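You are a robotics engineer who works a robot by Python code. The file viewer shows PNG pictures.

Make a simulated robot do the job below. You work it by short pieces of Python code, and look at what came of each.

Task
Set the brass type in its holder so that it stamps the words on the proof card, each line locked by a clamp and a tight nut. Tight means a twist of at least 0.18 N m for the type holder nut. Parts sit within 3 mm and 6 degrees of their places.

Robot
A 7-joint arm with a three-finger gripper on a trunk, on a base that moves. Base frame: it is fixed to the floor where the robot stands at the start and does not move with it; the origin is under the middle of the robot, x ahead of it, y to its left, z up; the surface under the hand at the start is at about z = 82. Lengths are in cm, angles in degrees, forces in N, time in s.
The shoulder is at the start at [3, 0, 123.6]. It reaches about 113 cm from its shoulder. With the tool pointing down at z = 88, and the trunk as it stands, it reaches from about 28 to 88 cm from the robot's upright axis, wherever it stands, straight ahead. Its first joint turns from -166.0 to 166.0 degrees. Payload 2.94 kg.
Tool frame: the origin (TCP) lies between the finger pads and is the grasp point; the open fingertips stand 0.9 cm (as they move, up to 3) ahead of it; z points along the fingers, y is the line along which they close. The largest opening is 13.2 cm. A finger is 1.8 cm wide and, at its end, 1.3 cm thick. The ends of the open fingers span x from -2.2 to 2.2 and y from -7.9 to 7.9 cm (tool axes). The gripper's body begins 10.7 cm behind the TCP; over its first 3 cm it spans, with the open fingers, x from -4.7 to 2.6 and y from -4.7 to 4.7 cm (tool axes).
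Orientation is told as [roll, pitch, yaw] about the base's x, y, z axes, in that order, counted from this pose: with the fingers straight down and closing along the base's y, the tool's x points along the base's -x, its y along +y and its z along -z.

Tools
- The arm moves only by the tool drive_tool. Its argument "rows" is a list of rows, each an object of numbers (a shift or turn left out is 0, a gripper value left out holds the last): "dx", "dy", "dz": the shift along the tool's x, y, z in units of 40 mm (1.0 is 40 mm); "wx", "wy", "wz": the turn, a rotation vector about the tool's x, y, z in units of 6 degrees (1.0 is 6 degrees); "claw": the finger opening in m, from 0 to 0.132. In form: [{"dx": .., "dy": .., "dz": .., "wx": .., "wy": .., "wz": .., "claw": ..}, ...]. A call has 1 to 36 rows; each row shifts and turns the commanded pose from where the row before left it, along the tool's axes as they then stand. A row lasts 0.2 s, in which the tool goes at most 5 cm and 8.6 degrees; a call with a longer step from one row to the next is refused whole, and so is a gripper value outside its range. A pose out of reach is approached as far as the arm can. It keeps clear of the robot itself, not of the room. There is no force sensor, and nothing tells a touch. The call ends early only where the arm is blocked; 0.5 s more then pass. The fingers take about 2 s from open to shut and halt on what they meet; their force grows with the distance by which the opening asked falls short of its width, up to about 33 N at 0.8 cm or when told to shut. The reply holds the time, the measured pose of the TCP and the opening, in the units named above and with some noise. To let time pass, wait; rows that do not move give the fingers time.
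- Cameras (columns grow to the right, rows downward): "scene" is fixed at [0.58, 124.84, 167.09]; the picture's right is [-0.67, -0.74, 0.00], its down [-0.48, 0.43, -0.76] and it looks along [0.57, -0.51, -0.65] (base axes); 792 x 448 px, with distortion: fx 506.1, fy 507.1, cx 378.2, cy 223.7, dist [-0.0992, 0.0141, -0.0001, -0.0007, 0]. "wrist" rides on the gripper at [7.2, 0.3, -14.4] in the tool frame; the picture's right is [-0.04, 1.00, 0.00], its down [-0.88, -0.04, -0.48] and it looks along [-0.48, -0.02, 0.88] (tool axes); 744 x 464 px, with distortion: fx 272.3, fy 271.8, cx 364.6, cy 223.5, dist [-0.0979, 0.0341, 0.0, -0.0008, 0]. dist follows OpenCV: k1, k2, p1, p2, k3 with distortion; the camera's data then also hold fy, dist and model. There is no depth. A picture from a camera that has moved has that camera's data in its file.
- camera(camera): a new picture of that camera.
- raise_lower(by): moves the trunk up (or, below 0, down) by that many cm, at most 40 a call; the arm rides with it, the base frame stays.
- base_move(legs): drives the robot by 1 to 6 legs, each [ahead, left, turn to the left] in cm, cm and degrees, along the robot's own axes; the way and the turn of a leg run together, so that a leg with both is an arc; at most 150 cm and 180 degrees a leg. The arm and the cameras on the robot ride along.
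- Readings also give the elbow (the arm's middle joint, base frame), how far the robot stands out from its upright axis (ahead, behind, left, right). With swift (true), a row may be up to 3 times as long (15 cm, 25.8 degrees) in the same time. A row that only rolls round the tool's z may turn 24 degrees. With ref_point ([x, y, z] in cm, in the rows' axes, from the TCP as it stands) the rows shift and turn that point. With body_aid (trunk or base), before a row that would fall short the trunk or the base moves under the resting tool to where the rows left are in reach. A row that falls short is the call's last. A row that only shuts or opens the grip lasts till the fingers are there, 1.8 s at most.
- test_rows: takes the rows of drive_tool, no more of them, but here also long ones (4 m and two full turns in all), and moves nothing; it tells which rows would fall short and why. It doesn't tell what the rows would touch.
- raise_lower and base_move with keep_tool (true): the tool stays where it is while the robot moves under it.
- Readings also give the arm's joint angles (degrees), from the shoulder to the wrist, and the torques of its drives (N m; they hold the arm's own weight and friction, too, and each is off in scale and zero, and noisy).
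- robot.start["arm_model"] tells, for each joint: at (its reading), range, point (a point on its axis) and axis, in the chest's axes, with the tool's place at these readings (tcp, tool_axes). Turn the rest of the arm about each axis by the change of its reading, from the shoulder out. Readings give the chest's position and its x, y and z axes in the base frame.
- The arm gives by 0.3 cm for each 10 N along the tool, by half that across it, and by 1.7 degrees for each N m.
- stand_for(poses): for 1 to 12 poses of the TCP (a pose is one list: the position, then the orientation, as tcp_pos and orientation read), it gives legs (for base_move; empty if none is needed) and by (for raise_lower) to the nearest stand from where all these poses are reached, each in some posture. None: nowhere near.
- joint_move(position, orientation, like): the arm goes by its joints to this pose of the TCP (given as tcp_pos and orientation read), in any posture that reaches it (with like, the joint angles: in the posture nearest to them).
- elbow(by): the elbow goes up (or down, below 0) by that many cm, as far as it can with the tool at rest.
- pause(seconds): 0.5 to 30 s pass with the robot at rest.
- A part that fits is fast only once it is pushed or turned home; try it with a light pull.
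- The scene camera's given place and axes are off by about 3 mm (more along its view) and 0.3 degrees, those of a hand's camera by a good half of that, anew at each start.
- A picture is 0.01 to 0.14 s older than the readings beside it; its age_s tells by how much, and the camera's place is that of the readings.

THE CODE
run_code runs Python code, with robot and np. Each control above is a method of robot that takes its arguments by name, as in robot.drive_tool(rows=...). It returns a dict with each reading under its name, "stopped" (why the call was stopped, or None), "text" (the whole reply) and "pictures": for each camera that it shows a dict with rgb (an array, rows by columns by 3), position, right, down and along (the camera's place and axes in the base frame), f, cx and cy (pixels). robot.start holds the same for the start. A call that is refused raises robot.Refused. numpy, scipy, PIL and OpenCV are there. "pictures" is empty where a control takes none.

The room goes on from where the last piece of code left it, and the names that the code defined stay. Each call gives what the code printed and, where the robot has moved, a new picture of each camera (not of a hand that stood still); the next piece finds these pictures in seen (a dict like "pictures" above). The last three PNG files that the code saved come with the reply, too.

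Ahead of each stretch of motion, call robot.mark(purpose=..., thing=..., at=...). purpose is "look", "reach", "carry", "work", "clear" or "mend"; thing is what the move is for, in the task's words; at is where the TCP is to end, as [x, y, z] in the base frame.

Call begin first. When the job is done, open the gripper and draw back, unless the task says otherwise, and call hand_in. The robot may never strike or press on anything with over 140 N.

Request:
begin()

```text
The code runs in /workdir/runs/start0.
time_s: 0.0
tcp_pos: [37.27, 34.15, 114.83]
orientation: [-0.1, 0.1, 0.0]
gripper_width: 13.21
joint angles: [-44.8, 2.8, 19.5, 107.3, 0.0, 50.2, 44.8]
joint torques: [0.19, -20.06, -17.06, -11.17, 0.25, -0.04, -0.01]
elbow: [12.53, 9.7, 165.17]
trunk travel left (down, up): [-30.0, 24.0]
robot x, y, heading: [0.02, -0.47, 0.1]
stands out: [43.9, 27.0, 43.1, 27.0]
chest position: [0.27, 0.44, 123.52]
chest axes: [[1.0, 0.0, -0.0028], [0.0, 1.0, -0.0032], [0.0028, 0.0032, 1.0]]
at 0 s; pictures: scene, wrist
```

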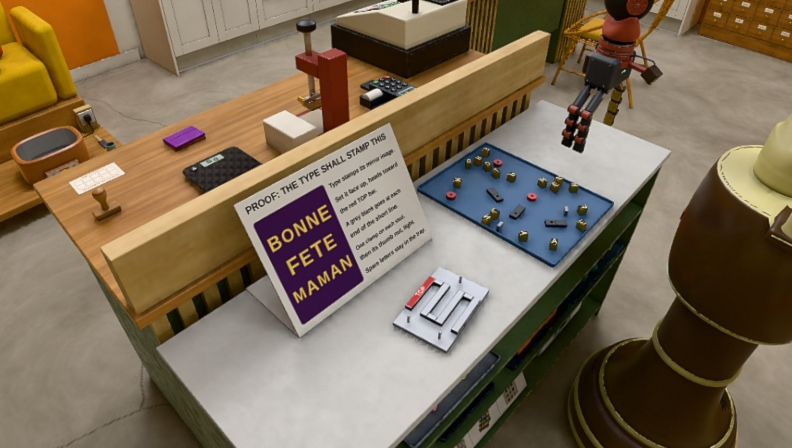

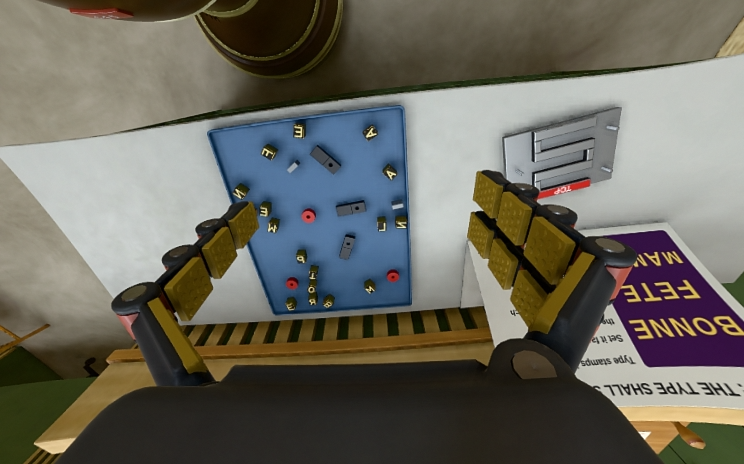

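```python
import numpy as np, cv2, os
from PIL import Image
print(robot.start.keys())
for k,v in robot.start.items():
    if k!='pictures': print(k, v)
P=robot.start['pictures']
for k in P:
    print(k,{a:b for a,b in P[k].items() if a!='rgb'})
def up(img,box,s,name):
    x0,y0,x1,y1=box
    c=img[y0:y1,x0:x1]
    c=cv2.resize(c,None,fx=s,fy=s,interpolation=cv2.INTER_CUBIC)
    Image.fromarray(c).save(name)
up(P['scene']['rgb'],(225,110,445,345),5,'a.png')
up(P['scene']['rgb'],(380,130,630,360),5,'b.png')
up(P['wrist']['rgb'],(195,95,425,325),5,'c.png')
print(os.listdir('.'))
```

```text
dict_keys(['stopped', 'text', 'time_s', 'tcp_pos', 'orientation', 'gripper_width', 'joint angles', 'joint torques', 'elbow', 'trunk travel left (down, up)', 'robot x, y, heading', 'stands out', 'chest position', 'chest axes', 'pictures', 'arm_model'])
stopped None
text time_s: 0.0
tcp_pos: [37.27, 34.15, 114.83]
orientation: [-0.1, 0.1, 0.0]
gripper_width: 13.21
joint angles: [-44.8, 2.8, 19.5, 107.3, 0.0, 50.2, 44.8]
joint torques: [0.19, -20.06, -17.06, -11.17, 0.25, -0.04, -0.01]
elbow: [12.53, 9.7, 165.17]
trunk travel left (down, up): [-30.0, 24.0]
robot x, y, heading: [0.02, -0.47, 0.1]
stands out: [43.9, 27.0, 43.1, 27.0]
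chest position: [0.27, 0.44, 123.52]
chest axes: [[1.0, 0.0, -0.0028], [0.0, 1.0, -0.0032], [0.0028, 0.0032, 1.0]]
time_s 0.0
tcp_pos [37.27, 34.15, 114.83]
orientation [-0.1, 0.1, 0.0]
gripper_width 13.21
joint angles [-44.8, 2.8, 19.5, 107.3, 0.0, 50.2, 44.8]
joint torques [0.19, -20.06, -17.06, -11.17, 0.25, -0.04, -0.01]
elbow [12.53, 9.7, 165.17]
trunk travel left (down, up) [-30.0, 24.0]
robot x, y, heading [0.02, -0.47, 0.1]
stands out [43.9, 27.0, 43.1, 27.0]
chest position [0.27, 0.44, 123.52]
chest axes [[1.0, 0.0, -0.0028], [0.0, 1.0, -0.0032], [0.0028, 0.0032, 1.0]]
arm_model {'at': [-44.85, 2.82, 19.54, 107.27, 0.02, 50.21, 44.83], 'range': [[-164.0, 164.0], [-84.0, 118.0], [-26.0, 95.0], [2.0, 147.0], [-164.0, 164.0], [-115.0, 115.0], [-172.0, 172.0]], 'point': [[2.7, -0.34, -17.69], [2.65, -0.4, 0.11], [3.37, 0.3, 22.45], [12.08, 8.95, 41.6], [21.18, 18.01, 36.43], [36.56, 33.32, 18.62], [36.59, 33.36, 11.62]], 'axis': [[0.0028, 0.0032, -1.0], [-0.7052, 0.709, 0.0003], [-0.7052, 0.709, 0.0003], [-0.7052, 0.709, 0.0003], [0.5478, 0.5452, -0.6345], [-0.7051, 0.7092, 0.0006], [0.0046, 0.0055, -1.0]], 'slides': [False, False, False, False, False, False, False], 'tcp': [36.68, 33.46, -8.18], 'tool_axes': [[-1.0, 0.0, -0.0046], [-0.0001, 1.0, 0.0055], [0.0046, 0.0055, -1.0]]}
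scene {'position': array([  0.58, 124.84, 167.09]), 'right': array([-0.6675, -0.7446,  0.    ]), 'down': array([-0.4847,  0.4346, -0.7591]), 'along': array([ 0.5652, -0.5067, -0.651 ]), 'f': 506.1, 'cx': 378.2, 'cy': 223.7, 'fy': 507.1, 'dist': array([-0.0992,  0.0141, -0.0001, -0.0007,  0.    ]), 'model': 'radial', 'age_s': 0.034}
wrist {'position': array([ 30.12,  34.6 , 129.18]), 'right': array([ 0.0443,  0.9991, -0.0014]), 'down': array([ 0.8795, -0.0382,  0.4744]), 'along': array([ 0.4739, -0.0223, -0.8803]), 'f': 272.3, 'cx': 364.6, 'cy': 223.5, 'fy': 271.8, 'dist': array([-0.0979,  0.0341,  0.    , -0.0008,  0.    ]), 'model': 'radial', 'age_s': 0.046}
['now.json', '.link', '.new', 'a.png', '.mark', 'c.png', '.shown', 'printed.txt', 'pics', 'b.png']
at 0 s; pictures: a.png, b.png, c.png
```

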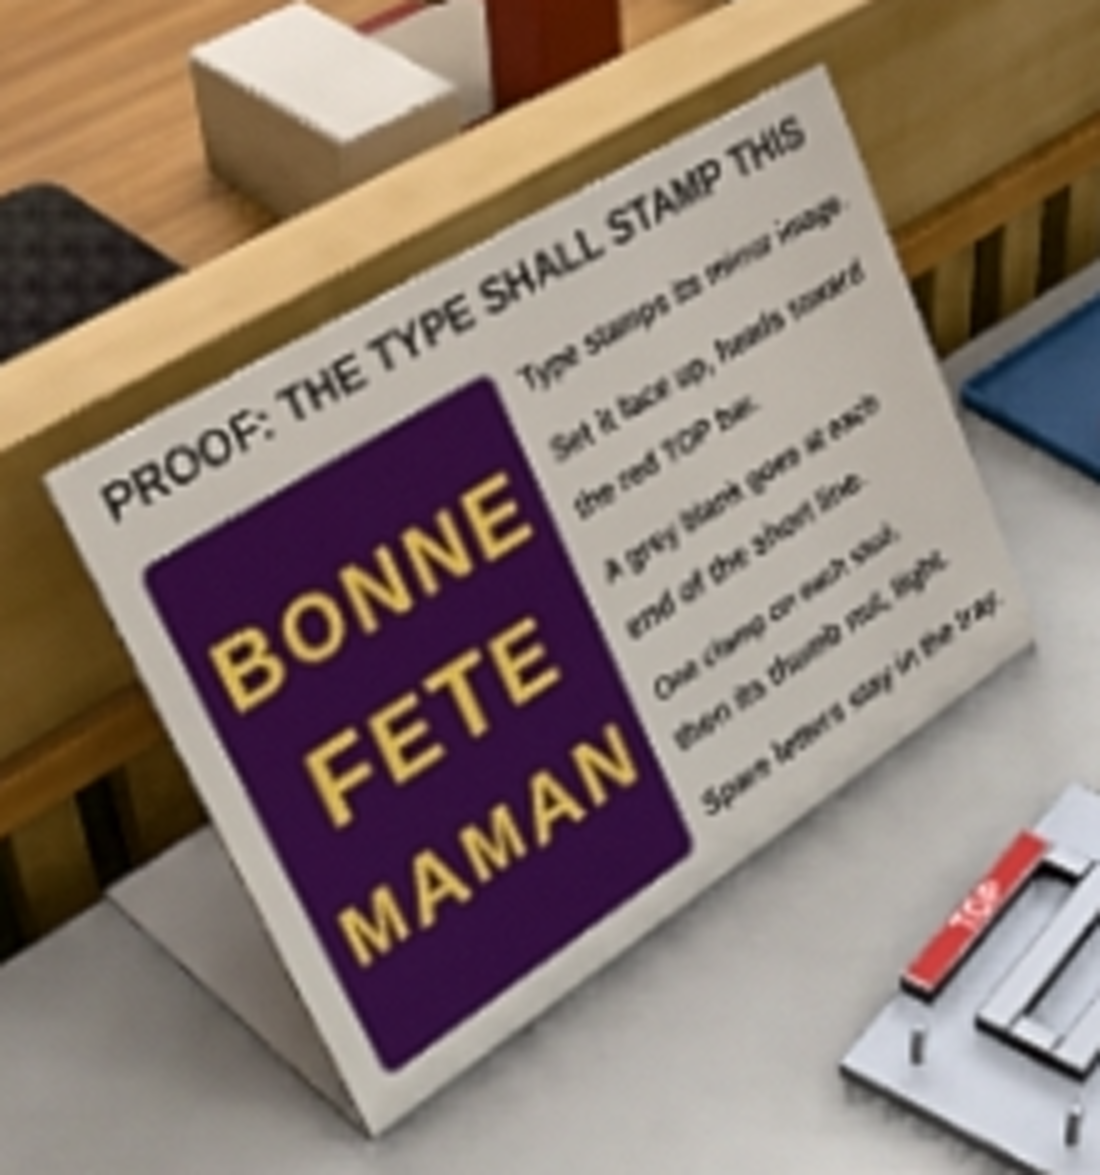

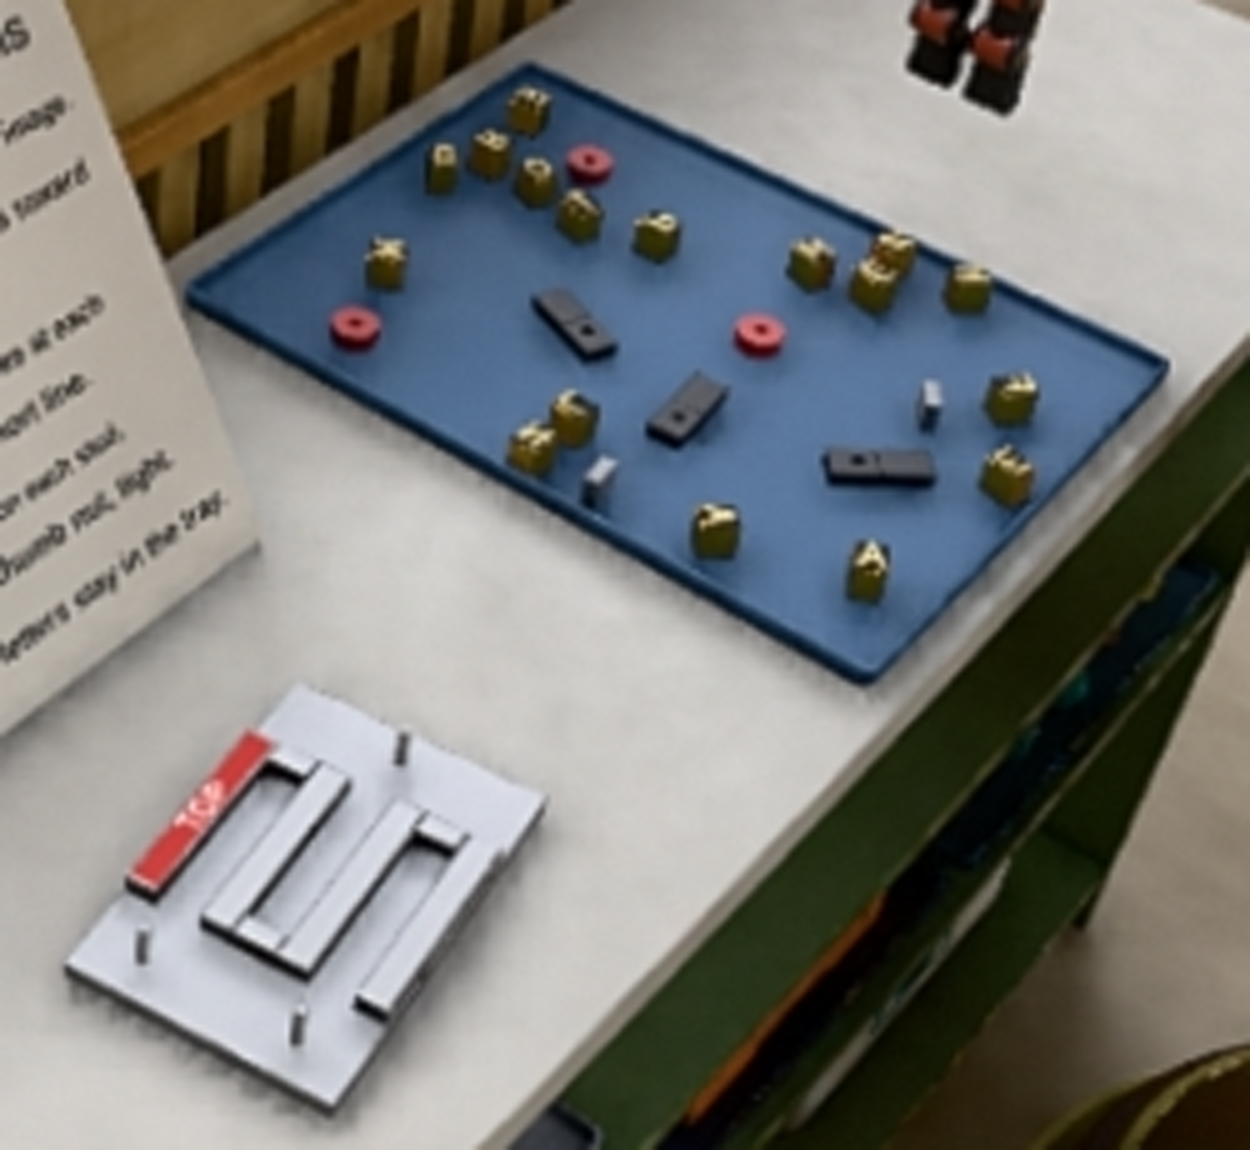

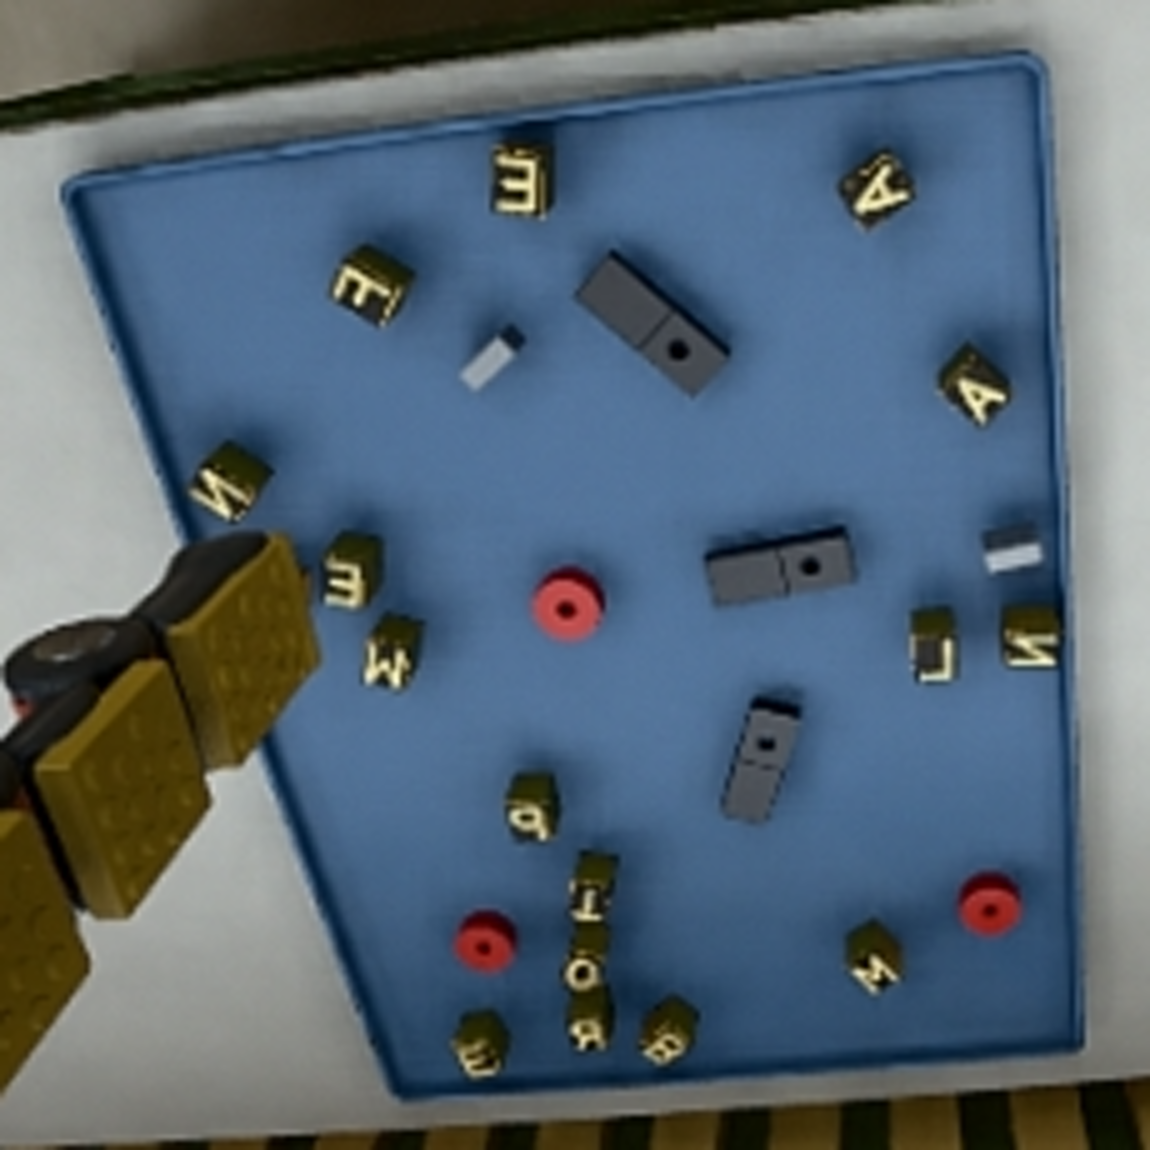

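```python
import numpy as np, cv2, os, pickle
from PIL import Image, ImageDraw
from scipy.spatial.transform import Rotation as Rot
def grab(cam,n=4):
    ps=[robot.camera(camera=cam)['pictures'][cam] for i in range(n)]
    p=dict(ps[-1])
    p['rgb']=np.clip(np.mean([q['rgb'].astype(float) for q in ps],0)+.5,0,255).astype(np.uint8)
    for k in ['position','right','down','along']:
        p[k]=np.mean([np.array(q[k],float) for q in ps],0)
    p['raw']=[{k:q[k] for k in ['position','right','down','along']} for q in ps]
    return p
def Kof(p): return np.array([[p['f'],0,p['cx']],[0,p['fy'],p['cy']],[0,0,1.]])
def Rof(p):
    R=np.array([p['right'],p['down'],p['along']],float)
    u,s,vt=np.linalg.svd(R); return u@vt
def proj(p,X):
    X=np.asarray(X,float); sh=X.shape[:-1]
    c=(X.reshape(-1,3)-p['position'])@Rof(p).T
    x=c[:,0]/c[:,2]; y=c[:,1]/c[:,2]
    k1,k2,p1,p2,k3=p['dist']; r2=x*x+y*y
    f=1+k1*r2+k2*r2*r2+k3*r2**3
    xd=x*f+2*p1*x*y+p2*(r2+2*x*x); yd=y*f+p1*(r2+2*y*y)+2*p2*x*y
    uv=np.stack([p['f']*xd+p['cx'],p['fy']*yd+p['cy']],-1)
    uv[c[:,2]<=0]=-1e4
    return uv.reshape(sh+(2,))
def ray(p,uv):
    uv=np.asarray(uv,float).reshape(-1,1,2)
    n=cv2.undistortPointsIter(uv,Kof(p),np.array(p['dist'],float),None,None,(3,50,1e-9)).reshape(-1,2)
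    d=np.c_[n,np.ones(len(n))]@Rof(p)
    return d/np.linalg.norm(d,axis=1)[:,None]
def hit(p,uv,z):
    d=ray(p,uv); t=(z-p['position'][2])/d[:,2]
    return p['position']+d*t[:,None]
def tri(obs):
    A=np.zeros((3,3));b=np.zeros(3)
    for p,uv in obs:
        d=ray(p,uv)[0]; M=np.eye(3)-np.outer(d,d); A+=M; b+=M@p['position']
    X=np.linalg.solve(A,b)
    return X,[np.round(proj(p,X)-np.array(uv),2) for p,uv in obs]
def ortho(p,xr,yr,z,s=30,name=None,grid=1,lab=2):
    # picture up = +x, picture left = +y
    W=int((yr[1]-yr[0])*s);H=int((xr[1]-xr[0])*s)
    yy=yr[1]-(np.arange(W)+.5)/s; xx=xr[1]-(np.arange(H)+.5)/s
    Y,X=np.meshgrid(yy,xx)
    uv=proj(p,np.stack([X,Y,np.full_like(X,z)],-1)).astype(np.float32)
    im=cv2.remap(p['rgb'],uv[...,0],uv[...,1],cv2.INTER_CUBIC)
    if name:
        o=im.copy()
        if grid:
            for x in np.arange(np.ceil(xr[0]/grid)*grid,xr[1],grid):
                for y in np.arange(np.ceil(yr[0]/grid)*grid,yr[1],grid):
                    cv2.circle(o,(int((yr[1]-y)*s),int((xr[1]-x)*s)),1,(0,255,0),-1)
            for x in np.arange(np.ceil(xr[0]/lab)*lab,xr[1],lab):
                cv2.putText(o,'%g'%x,(2,int((xr[1]-x)*s)+4),0,.45,(255,0,255),1)
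            for y in np.arange(np.ceil(yr[0]/lab)*lab,yr[1],lab):
                cv2.putText(o,'%g'%y,(int((yr[1]-y)*s)-8,12),0,.45,(255,0,255),1)
        Image.fromarray(o).save(name)
    return im
S0=grab('scene',8); W0=grab('wrist',8)
print(W0['raw'])
up(W0['rgb'],(485,95,635,215),8,'a.png')
up(S0['rgb'],(385,255,505,360),10,'b.png')
ortho(W0,(30,75),(10,85),82,s=20,name='c.png',grid=5,lab=5)
```

```text
[{'position': array([ 30.12,  34.6 , 129.18]), 'right': array([ 0.0443,  0.9991, -0.0014]), 'down': array([ 0.8795, -0.0382,  0.4744]), 'along': array([ 0.4739, -0.0223, -0.8803])}, {'position': array([ 30.12,  34.6 , 129.18]), 'right': array([ 0.0443,  0.9991, -0.0014]), 'down': array([ 0.8795, -0.0382,  0.4744]), 'along': array([ 0.4739, -0.0223, -0.8803])}, {'position': array([ 30.12,  34.6 , 129.18]), 'right': array([ 0.0443,  0.9991, -0.0014]), 'down': array([ 0.8795, -0.0382,  0.4744]), 'along': array([ 0.4739, -0.0223, -0.8803])}, {'position': array([ 30.12,  34.6 , 129.18]), 'right': array([ 0.0443,  0.9991, -0.0014]), 'down': array([ 0.8795, -0.0382,  0.4744]), 'along': array([ 0.4739, -0.0223, -0.8803])}, {'position': array([ 30.12,  34.6 , 129.18]), 'right': array([ 0.0443,  0.9991, -0.0014]), 'down': array([ 0.8795, -0.0382,  0.4744]), 'along': array([ 0.4739, -0.0223, -0.8803])}, {'position': array([ 30.12,  34.6 , 129.18]), 'right': array([ 0.0443,  0.9991, -0.0014]), 'down': array([ 0.8795, -0.0382,  0.4744]), 'along': array([ 0.4739, -0.0223, -0.8803])}, {'position': array([ 30.12,  34.6 , 129.18]), 'right': array([ 0.0443,  0.9991, -0.0014]), 'down': array([ 0.8795, -0.0382,  0.4744]), 'along': array([ 0.4739, -0.0223, -0.8803])}, {'position': array([ 30.12,  34.6 , 129.18]), 'right': array([ 0.0443,  0.9991, -0.0014]), 'down': array([ 0.8795, -0.0382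,  0.4744]), 'along': array([ 0.4739, -0.0223, -0.8803])}]
at 0 s; pictures: a.png, b.png, c.png
```

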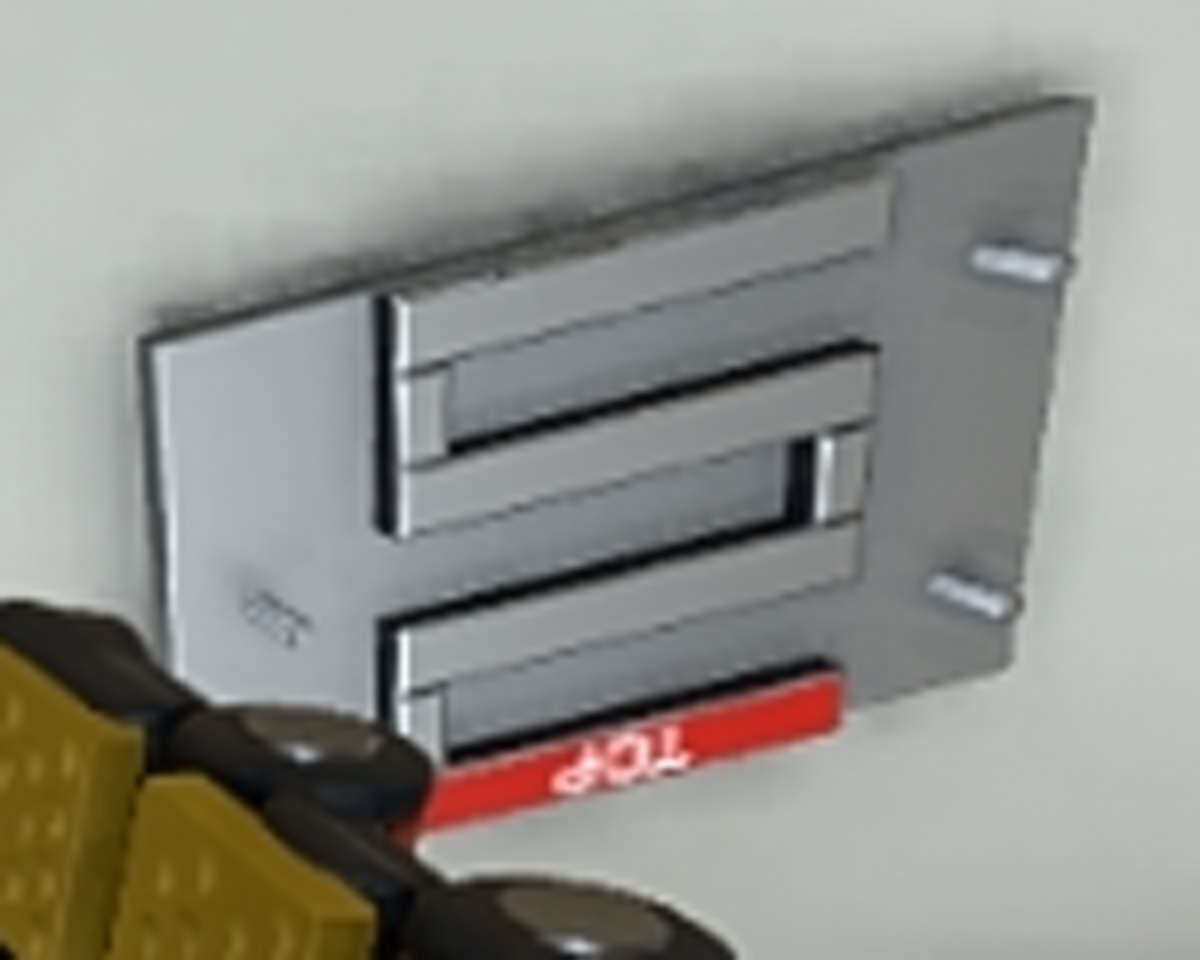

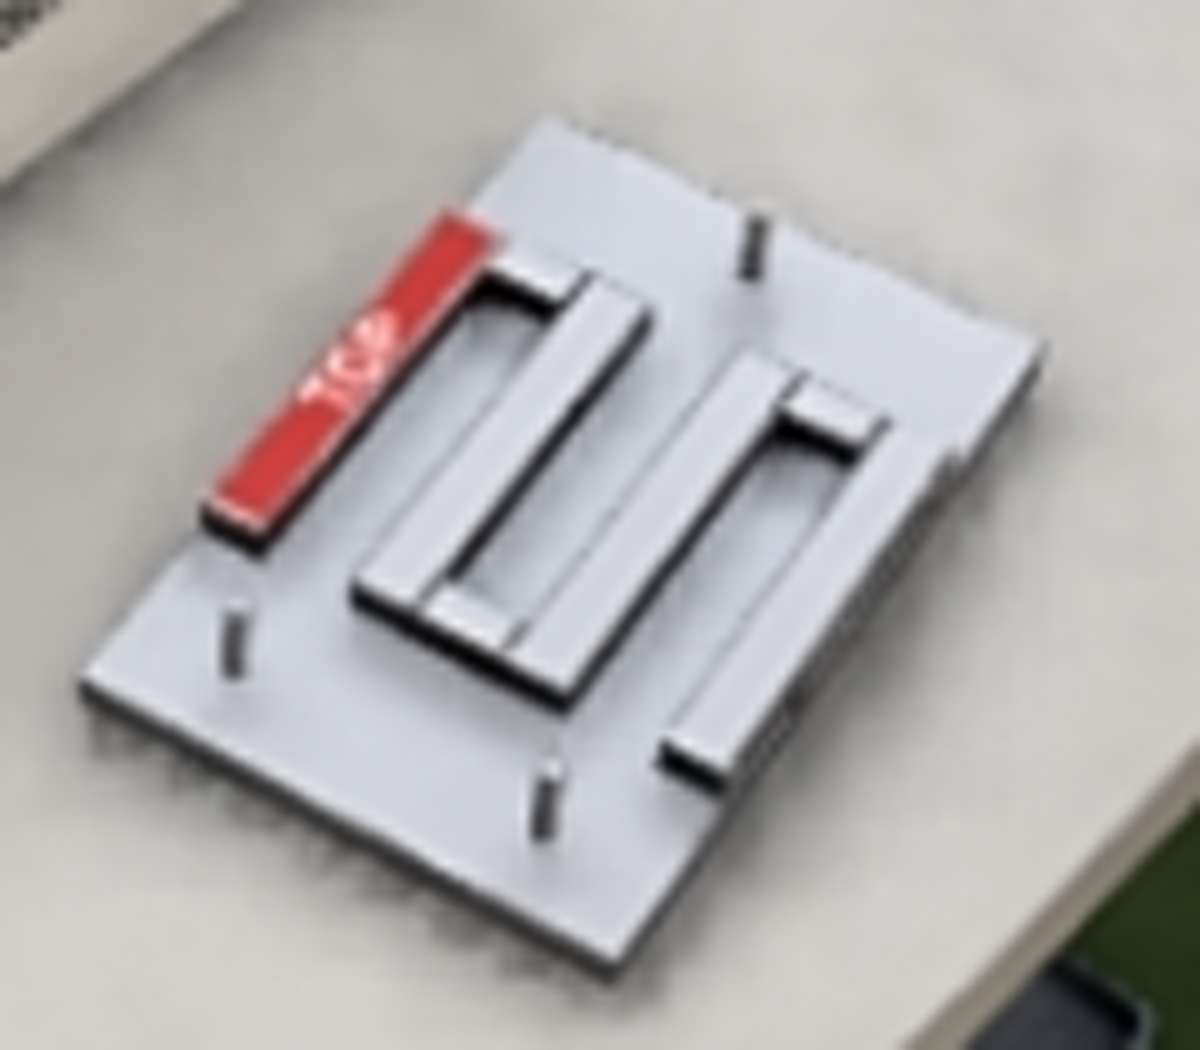

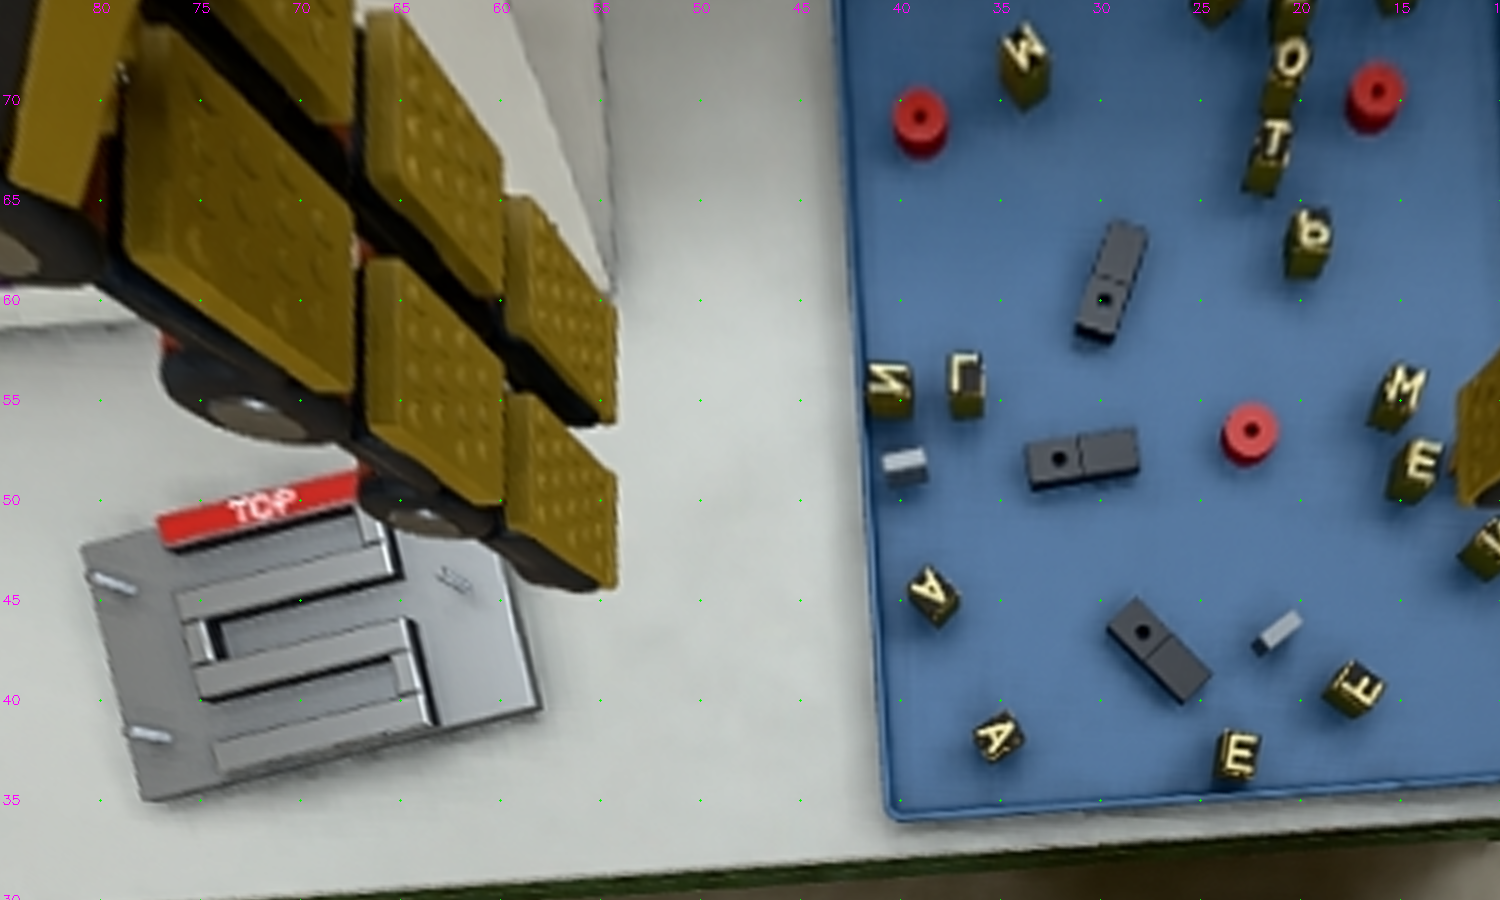

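```python
ortho(W0,(32,80),(5,45),83.8,s=28,name='a.png',grid=2,lab=2)
ortho(S0,(32,80),(5,45),83.8,s=28,name='b.png',grid=2,lab=2)
A=ortho(S0,(32,54),(54,84),83.2,s=30,name='t1.png',grid=1,lab=2)
B=ortho(W0,(32,54),(54,84),83.2,s=30,name='t2.png',grid=1,lab=2)
Image.fromarray(np.vstack([np.array(Image.open('t1.png')),np.array(Image.open('t2.png'))])).save('c.png')
os.remove('t1.png');os.remove('t2.png')
```

```text
at 0 s; pictures: a.png, b.png, c.png
```

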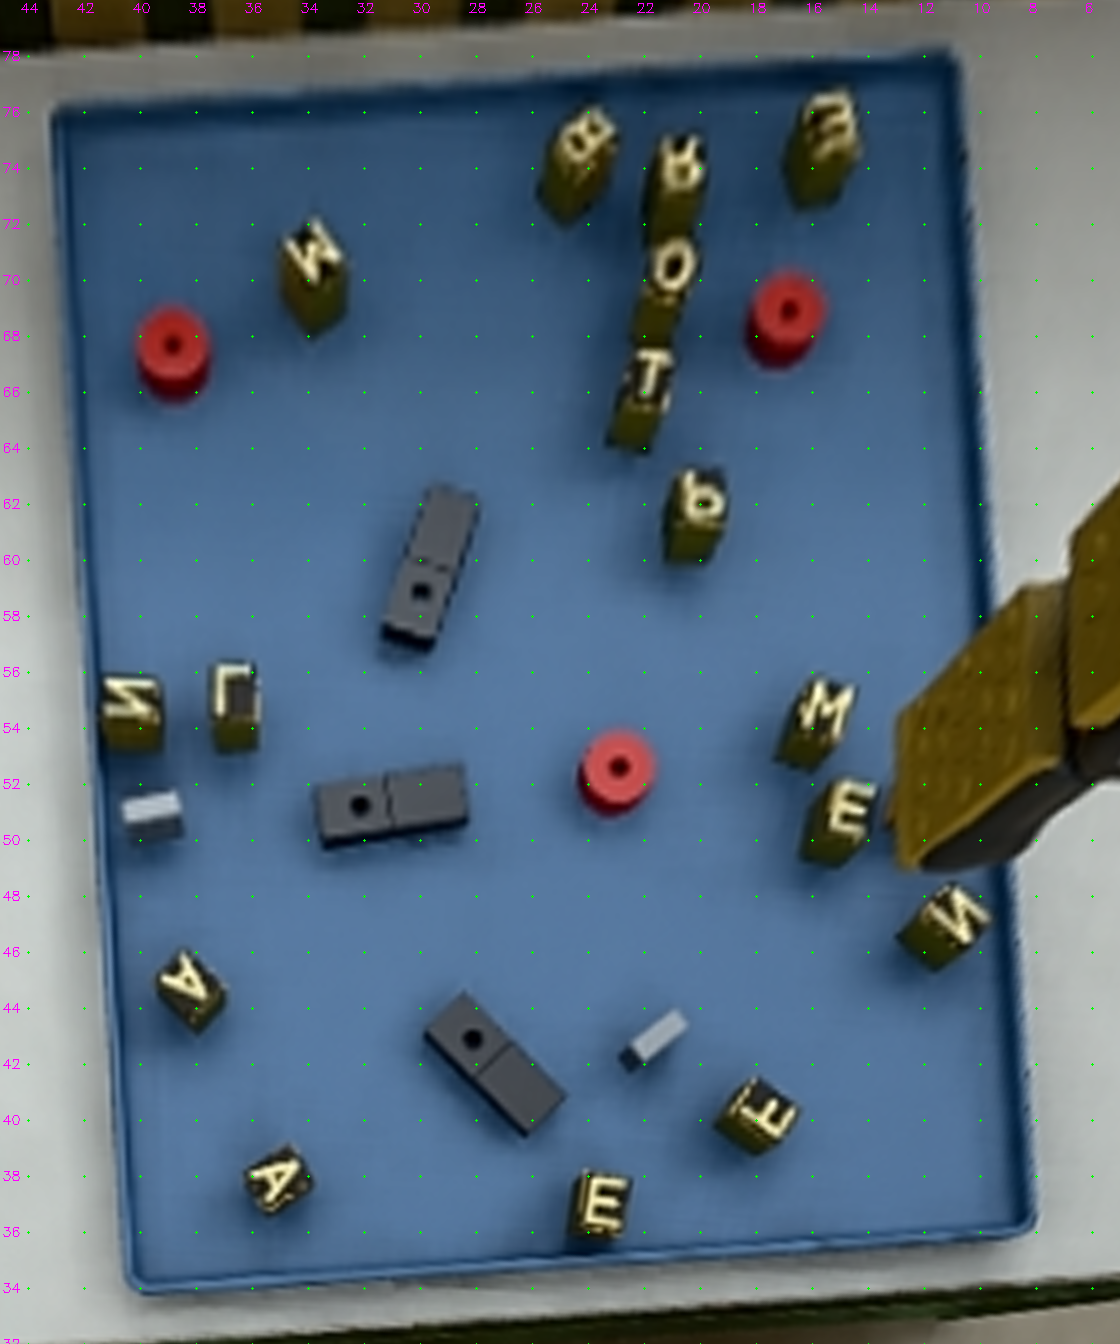

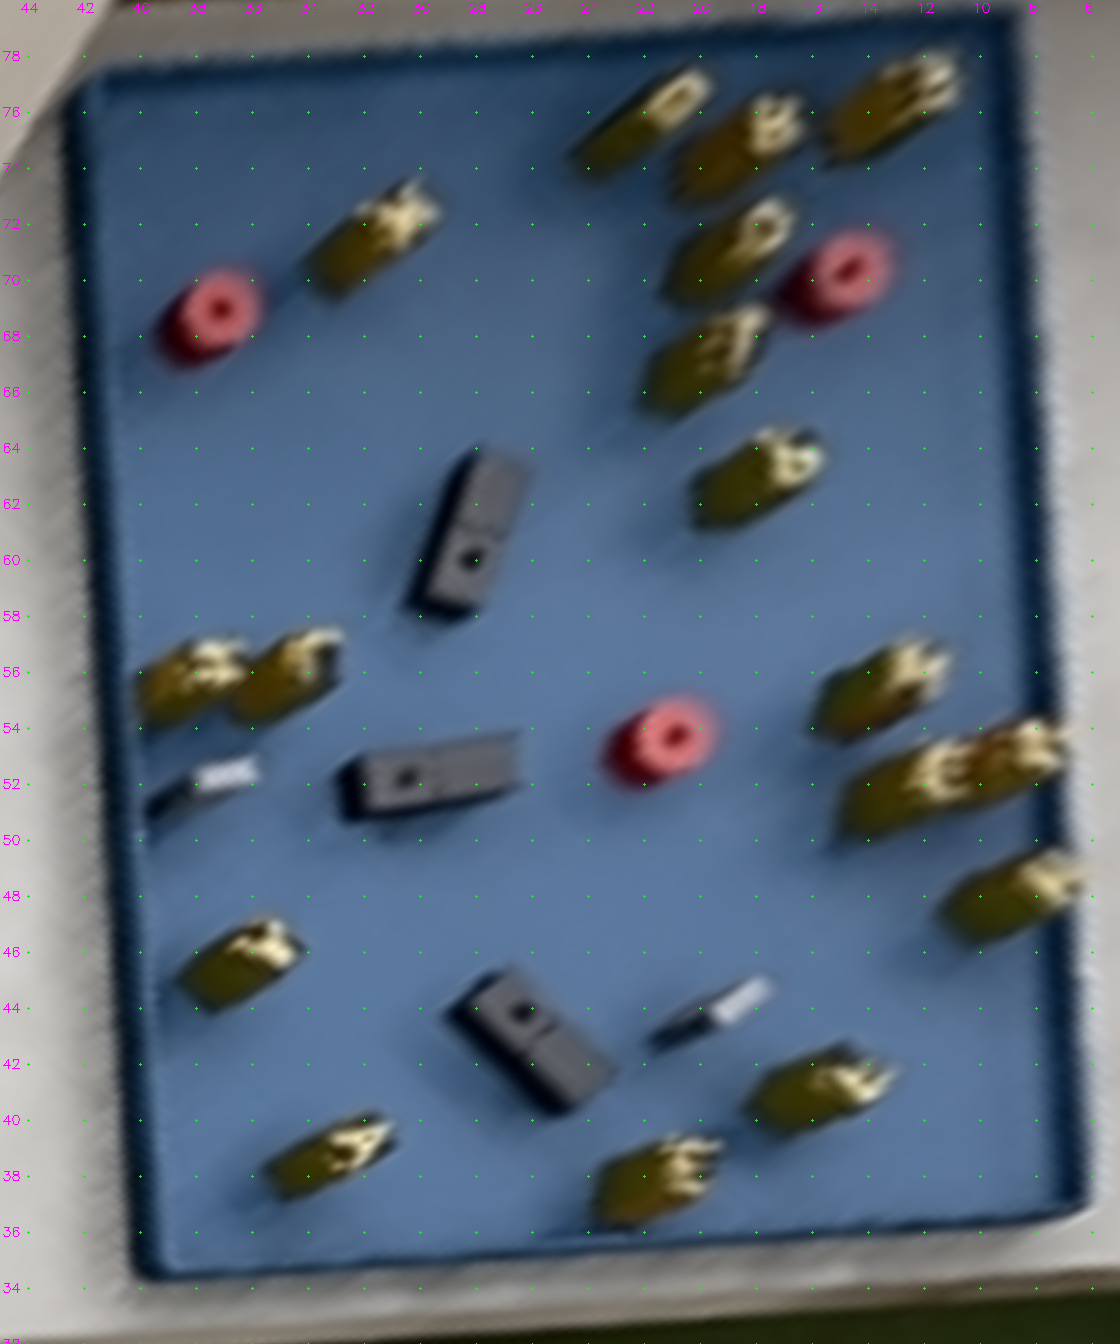

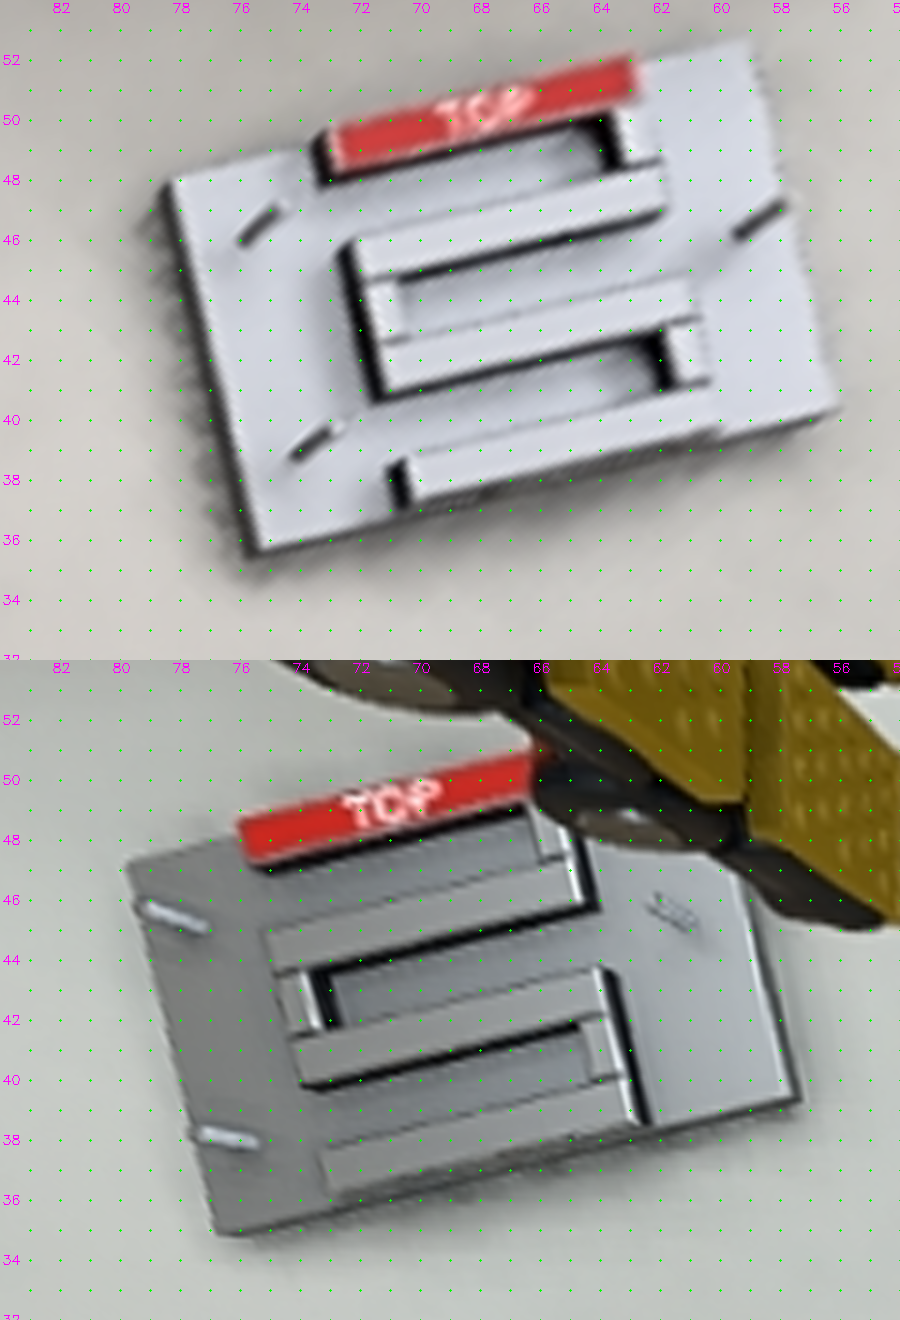

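```python
def cp(box,s,X,Y): return (box[0]+(X+.5)/s-.5, box[1]+(Y+.5)/s-.5)
s_=lambda X,Y: cp((385,255),10,X,Y); w_=lambda X,Y: cp((485,95),8,X,Y)
pts={'TL':((82,678),(1012,665)),'BL':((612,958),(1093,103)),'BR':((1045,342),(152,345)),
'w2 left low':((567,688),(878,350)),'w1 right low':((652,312),(398,630)),'red left low':((262,533),(842,672)),'red left up':((205,503),(840,720)),
'stud1 base':((233,672),(940,585)),'stud3 base':((541,833),(982,258)),'stud1 top':((237,605),(1008,603)),'stud3 top':((550,765),(1062,266))}
for k,(a,b) in pts.items():
    X,r=tri([(S0,s_(*a)),(W0,w_(*b))]); print(k,X.round(2),r)
def o2(p,X,Y,z=83.8): return proj(p,np.array([80-Y/28,45-X/28,z]))
for k,(a,b) in {'nut1':((222,309),(173,345)),'nut2':((678,735),(620,767)),'nut3':((850,269),(789,311)),'c1':((408,777),(360,805)),'c2':((524,1012),(473,1038)),'c3':((470,558),(421,591)),'O':((765,228),(674,266)),'blank':((226,774),(151,807)),'blank2':((742,1000),(660,1034)),'E':((690,1166),(604,1205))}.items():
    X,r=tri([(S0,o2(S0,*a)),(W0,o2(W0,*b))]); print(k,X.round(2),r)
r=robot.camera(camera='wrist'); print(r['text'])
r=robot.camera(camera='wrist'); print(r['text'])
print(robot.stand_for(poses=[[75,15.5,86,0,0,0],[46,77,86,0,0,-76],[38,35,86,0,0,0],[47,11,86,0,0,0]]))
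```

```text
TL [47.03 78.94 84.28] [array([0.88, 0.96]), array([0.18, 1.44])]
BL [35.05 75.92 84.29] [array([1.03, 0.82]), array([0.08, 1.61])]
BR [39.46 57.05 84.48] [array([1.06, 0.81]), array([0.27, 1.75])]
w2 left low [39.68 72.33 85.26] [array([1.08, 0.94]), array([0.18, 1.73])]
w1 right low [45.5  63.36 85.18] [array([0.91, 0.88]), array([0.21, 1.55])]
red left low [46.76 74.06 85.19] [array([0.94, 1.01]), array([0.2 , 1.58])]
red left up [48.   74.43 85.23] [array([1.25, 1.38]), array([0.28, 2.12])]
stud1 base [45.09 76.5  84.25] [array([0.89, 0.92]), array([0.17, 1.45])]
stud3 base [38.03 74.76 84.28] [array([1.04, 0.88]), array([0.14, 1.63])]
stud1 top [45.03 76.43 86.24] [array([1.37, 1.43]), array([0.28, 2.3 ])]
stud3 top [37.98 74.69 86.36] [array([1.47, 1.25]), array([0.19, 2.37])]
nut1 [67.29 38.73 85.06] [array([0.96, 1.61]), array([0.11, 2.42])]
nut2 [52.06 23.37 85.75] [array([1.06, 0.98]), array([0.38, 2.08])]
nut3 [68.27 17.3  85.42] [array([1.  , 1.74]), array([-0.08,  2.79])]
c1 [50.92 32.26 85.32] [array([0.98, 0.92]), array([0.32, 1.88])]
c2 [42.67 28.41 85.58] [array([0.84, 0.53]), array([0.42, 1.44])]
c3 [58.51 30.11 85.23] [array([1.05, 1.3 ]), array([0.22, 2.29])]
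O [68.84 21.61 86.48] [array([0.91, 1.69]), array([-0.08,  2.66])]
blank [50.54 39.42 86.05] [array([1.06, 1.05]), array([0.33, 2.06])]
blank2 [42.46 22.34 86.8 ] [array([0.83, 0.48]), array([0.49, 1.44])]
E [36.71 24.26 86.95] [array([0.87, 0.36]), array([0.6 , 1.44])]
taken
taken
{'stopped': None, 'text': 'legs: [[0.0, 22.5, 0.0]]\nby: -10.0', 'legs': [[0.0, 22.5, 0.0]], 'by': -10.0, 'pictures': {}}
at 0 s; pictures: scene, wrist
```

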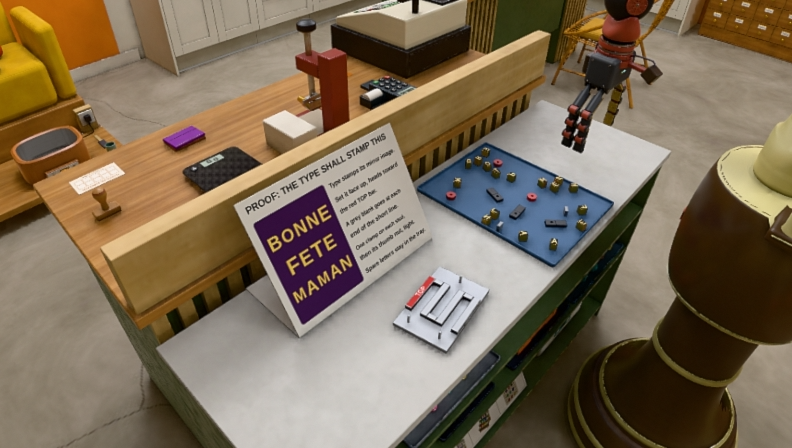

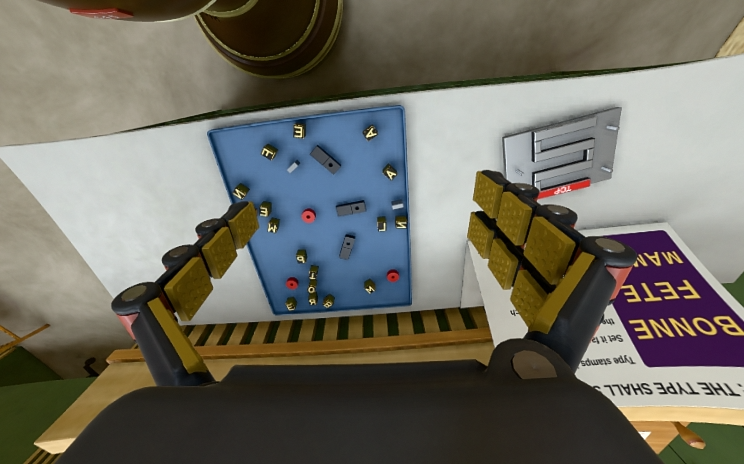

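```python
R0=np.diag([-1.,1,-1])
def Rori(o): return Rot.from_euler('xyz',o,degrees=True).as_matrix()@R0
def oriR(R): return Rot.from_matrix(R@R0).as_euler('xyz',degrees=True)
def Ryaw(y): return Rori([0,0,y])
def mkrows(p,R,poses):
    rows=[]
    for q in poses:
        p2,R2=np.array(q[0],float),q[1]
        d=R.T@(p2-p)/4; w=Rot.from_matrix(R.T@R2).as_rotvec(degrees=True)/6
        row=dict(dx=float(d[0]),dy=float(d[1]),dz=float(d[2]),wx=float(w[0]),wy=float(w[1]),wz=float(w[2]))
        if len(q)>2 and q[2] is not None: row['claw']=float(q[2])/100
        rows.append(row); p,R=p2,R2
    return rows
p0=np.array(robot.start['tcp_pos']);Rs=Rori(robot.start['orientation'])
off=np.array([2,-33,0])
for tgt,yaw in [((74,16,86),0),((37,24,86),-90),((38,35,86),60),((45,77,86),-76),((47,11,86),30),((67,39,86),0)]:
    r=robot.test_rows(rows=mkrows(p0,Rs,[(np.array(tgt)+off,Ryaw(yaw))])); print(tgt,r['text'])
print(hit(W0,[(130,130),(400,91),(600,69)],83.5).round(1))
Rc=Rof(W0)
print('cam in tool',Rs.T@(W0['position']-p0), Rc@Rs)
```

```text
(74, 16, 86) every row is in reach
(37, 24, 86) every row is in reach
(38, 35, 86) every row is in reach
(45, 77, 86) every row is in reach
(47, 11, 86) every row is in reach
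(67, 39, 86) every row is in reach
[[34.9 -5.5 83.5]
 [31.8 39.9 83.5]
 [29.2 70.9 83.5]]
cam in tool [  7.17503457   0.42497567 -14.33826261] [[-4.42534753e-02  9.99020268e-01 -3.65994725e-04]
 [-8.78644699e-01 -3.90955516e-02 -4.75872915e-01]
 [-4.75420995e-01 -2.07374509e-02  8.79513977e-01]]
at 0 s; pictures: scene, wrist
```

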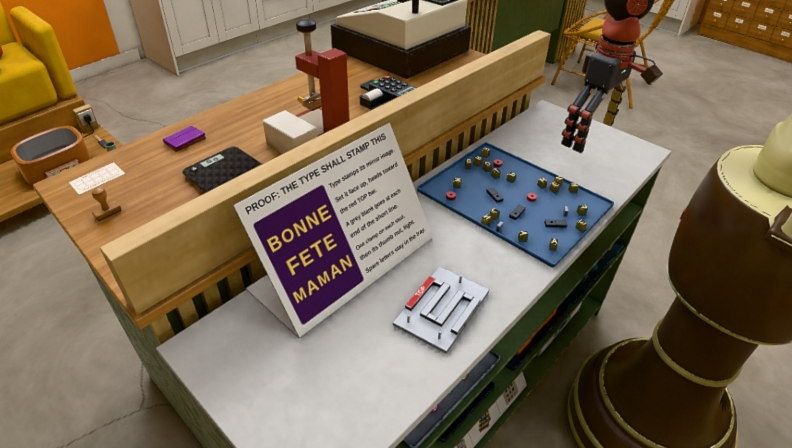

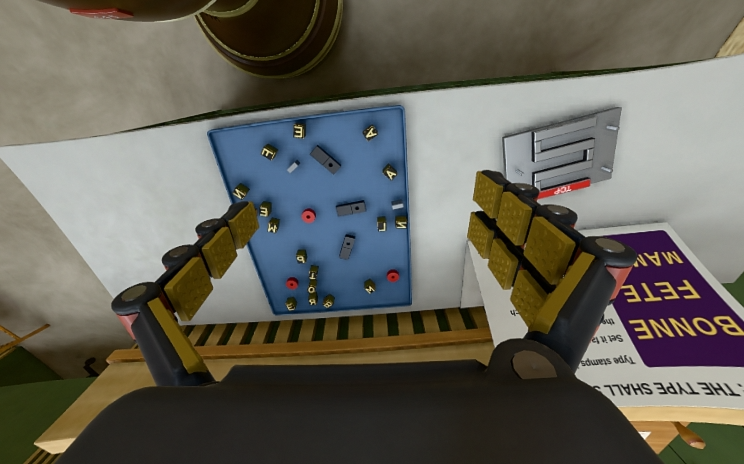

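```python
robot.mark(purpose="reach",thing="stand between the type tray and the holder",at=[35.3,67.2,114.8])
r=robot.base_move(legs=[[-2,33,0]])
print(r['text'])
W1=grab('wrist',6); S1=grab('scene',6); rd1={k:v for k,v in r.items() if k!='pictures'}
print({k:W1[k] for k in ['position','right','down','along']})
ortho(W1,(32,54),(54,84),85.0,s=40,name='a.png',grid=1,lab=2);
```

```text
time_s: 2.7
tcp_pos: [35.48, 67.12, 114.98]
orientation: [0.0, 0.1, -0.1]
gripper_width: 13.21
joint angles: [-44.7, 2.6, 19.5, 107.4, 0.1, 50.3, 44.7]
joint torques: [-0.44, -19.37, -17.15, -11.37, 0.2, 0.0, -0.02]
elbow: [10.52, 42.62, 165.09]
trunk travel left (down, up): [-30.0, 24.0]
robot x, y, heading: [-1.99, 32.96, 0.0]
stands out: [43.9, 27.0, 42.8, 27.0]
chest position: [-1.61, 33.67, 123.45]
chest axes: [[1.0, -0.0004, -0.0029], [0.0004, 1.0, -0.0023], [0.0029, 0.0023, 1.0]]
{'position': array([ 28.23,  67.65, 129.28]), 'right': array([ 4.37e-02,  9.99e-01, -1.00e-04]), 'down': array([ 0.8796, -0.0384,  0.4741]), 'along': array([ 0.4736, -0.0207, -0.8805])}
at 3 s; pictures: scene, wrist, a.png
```

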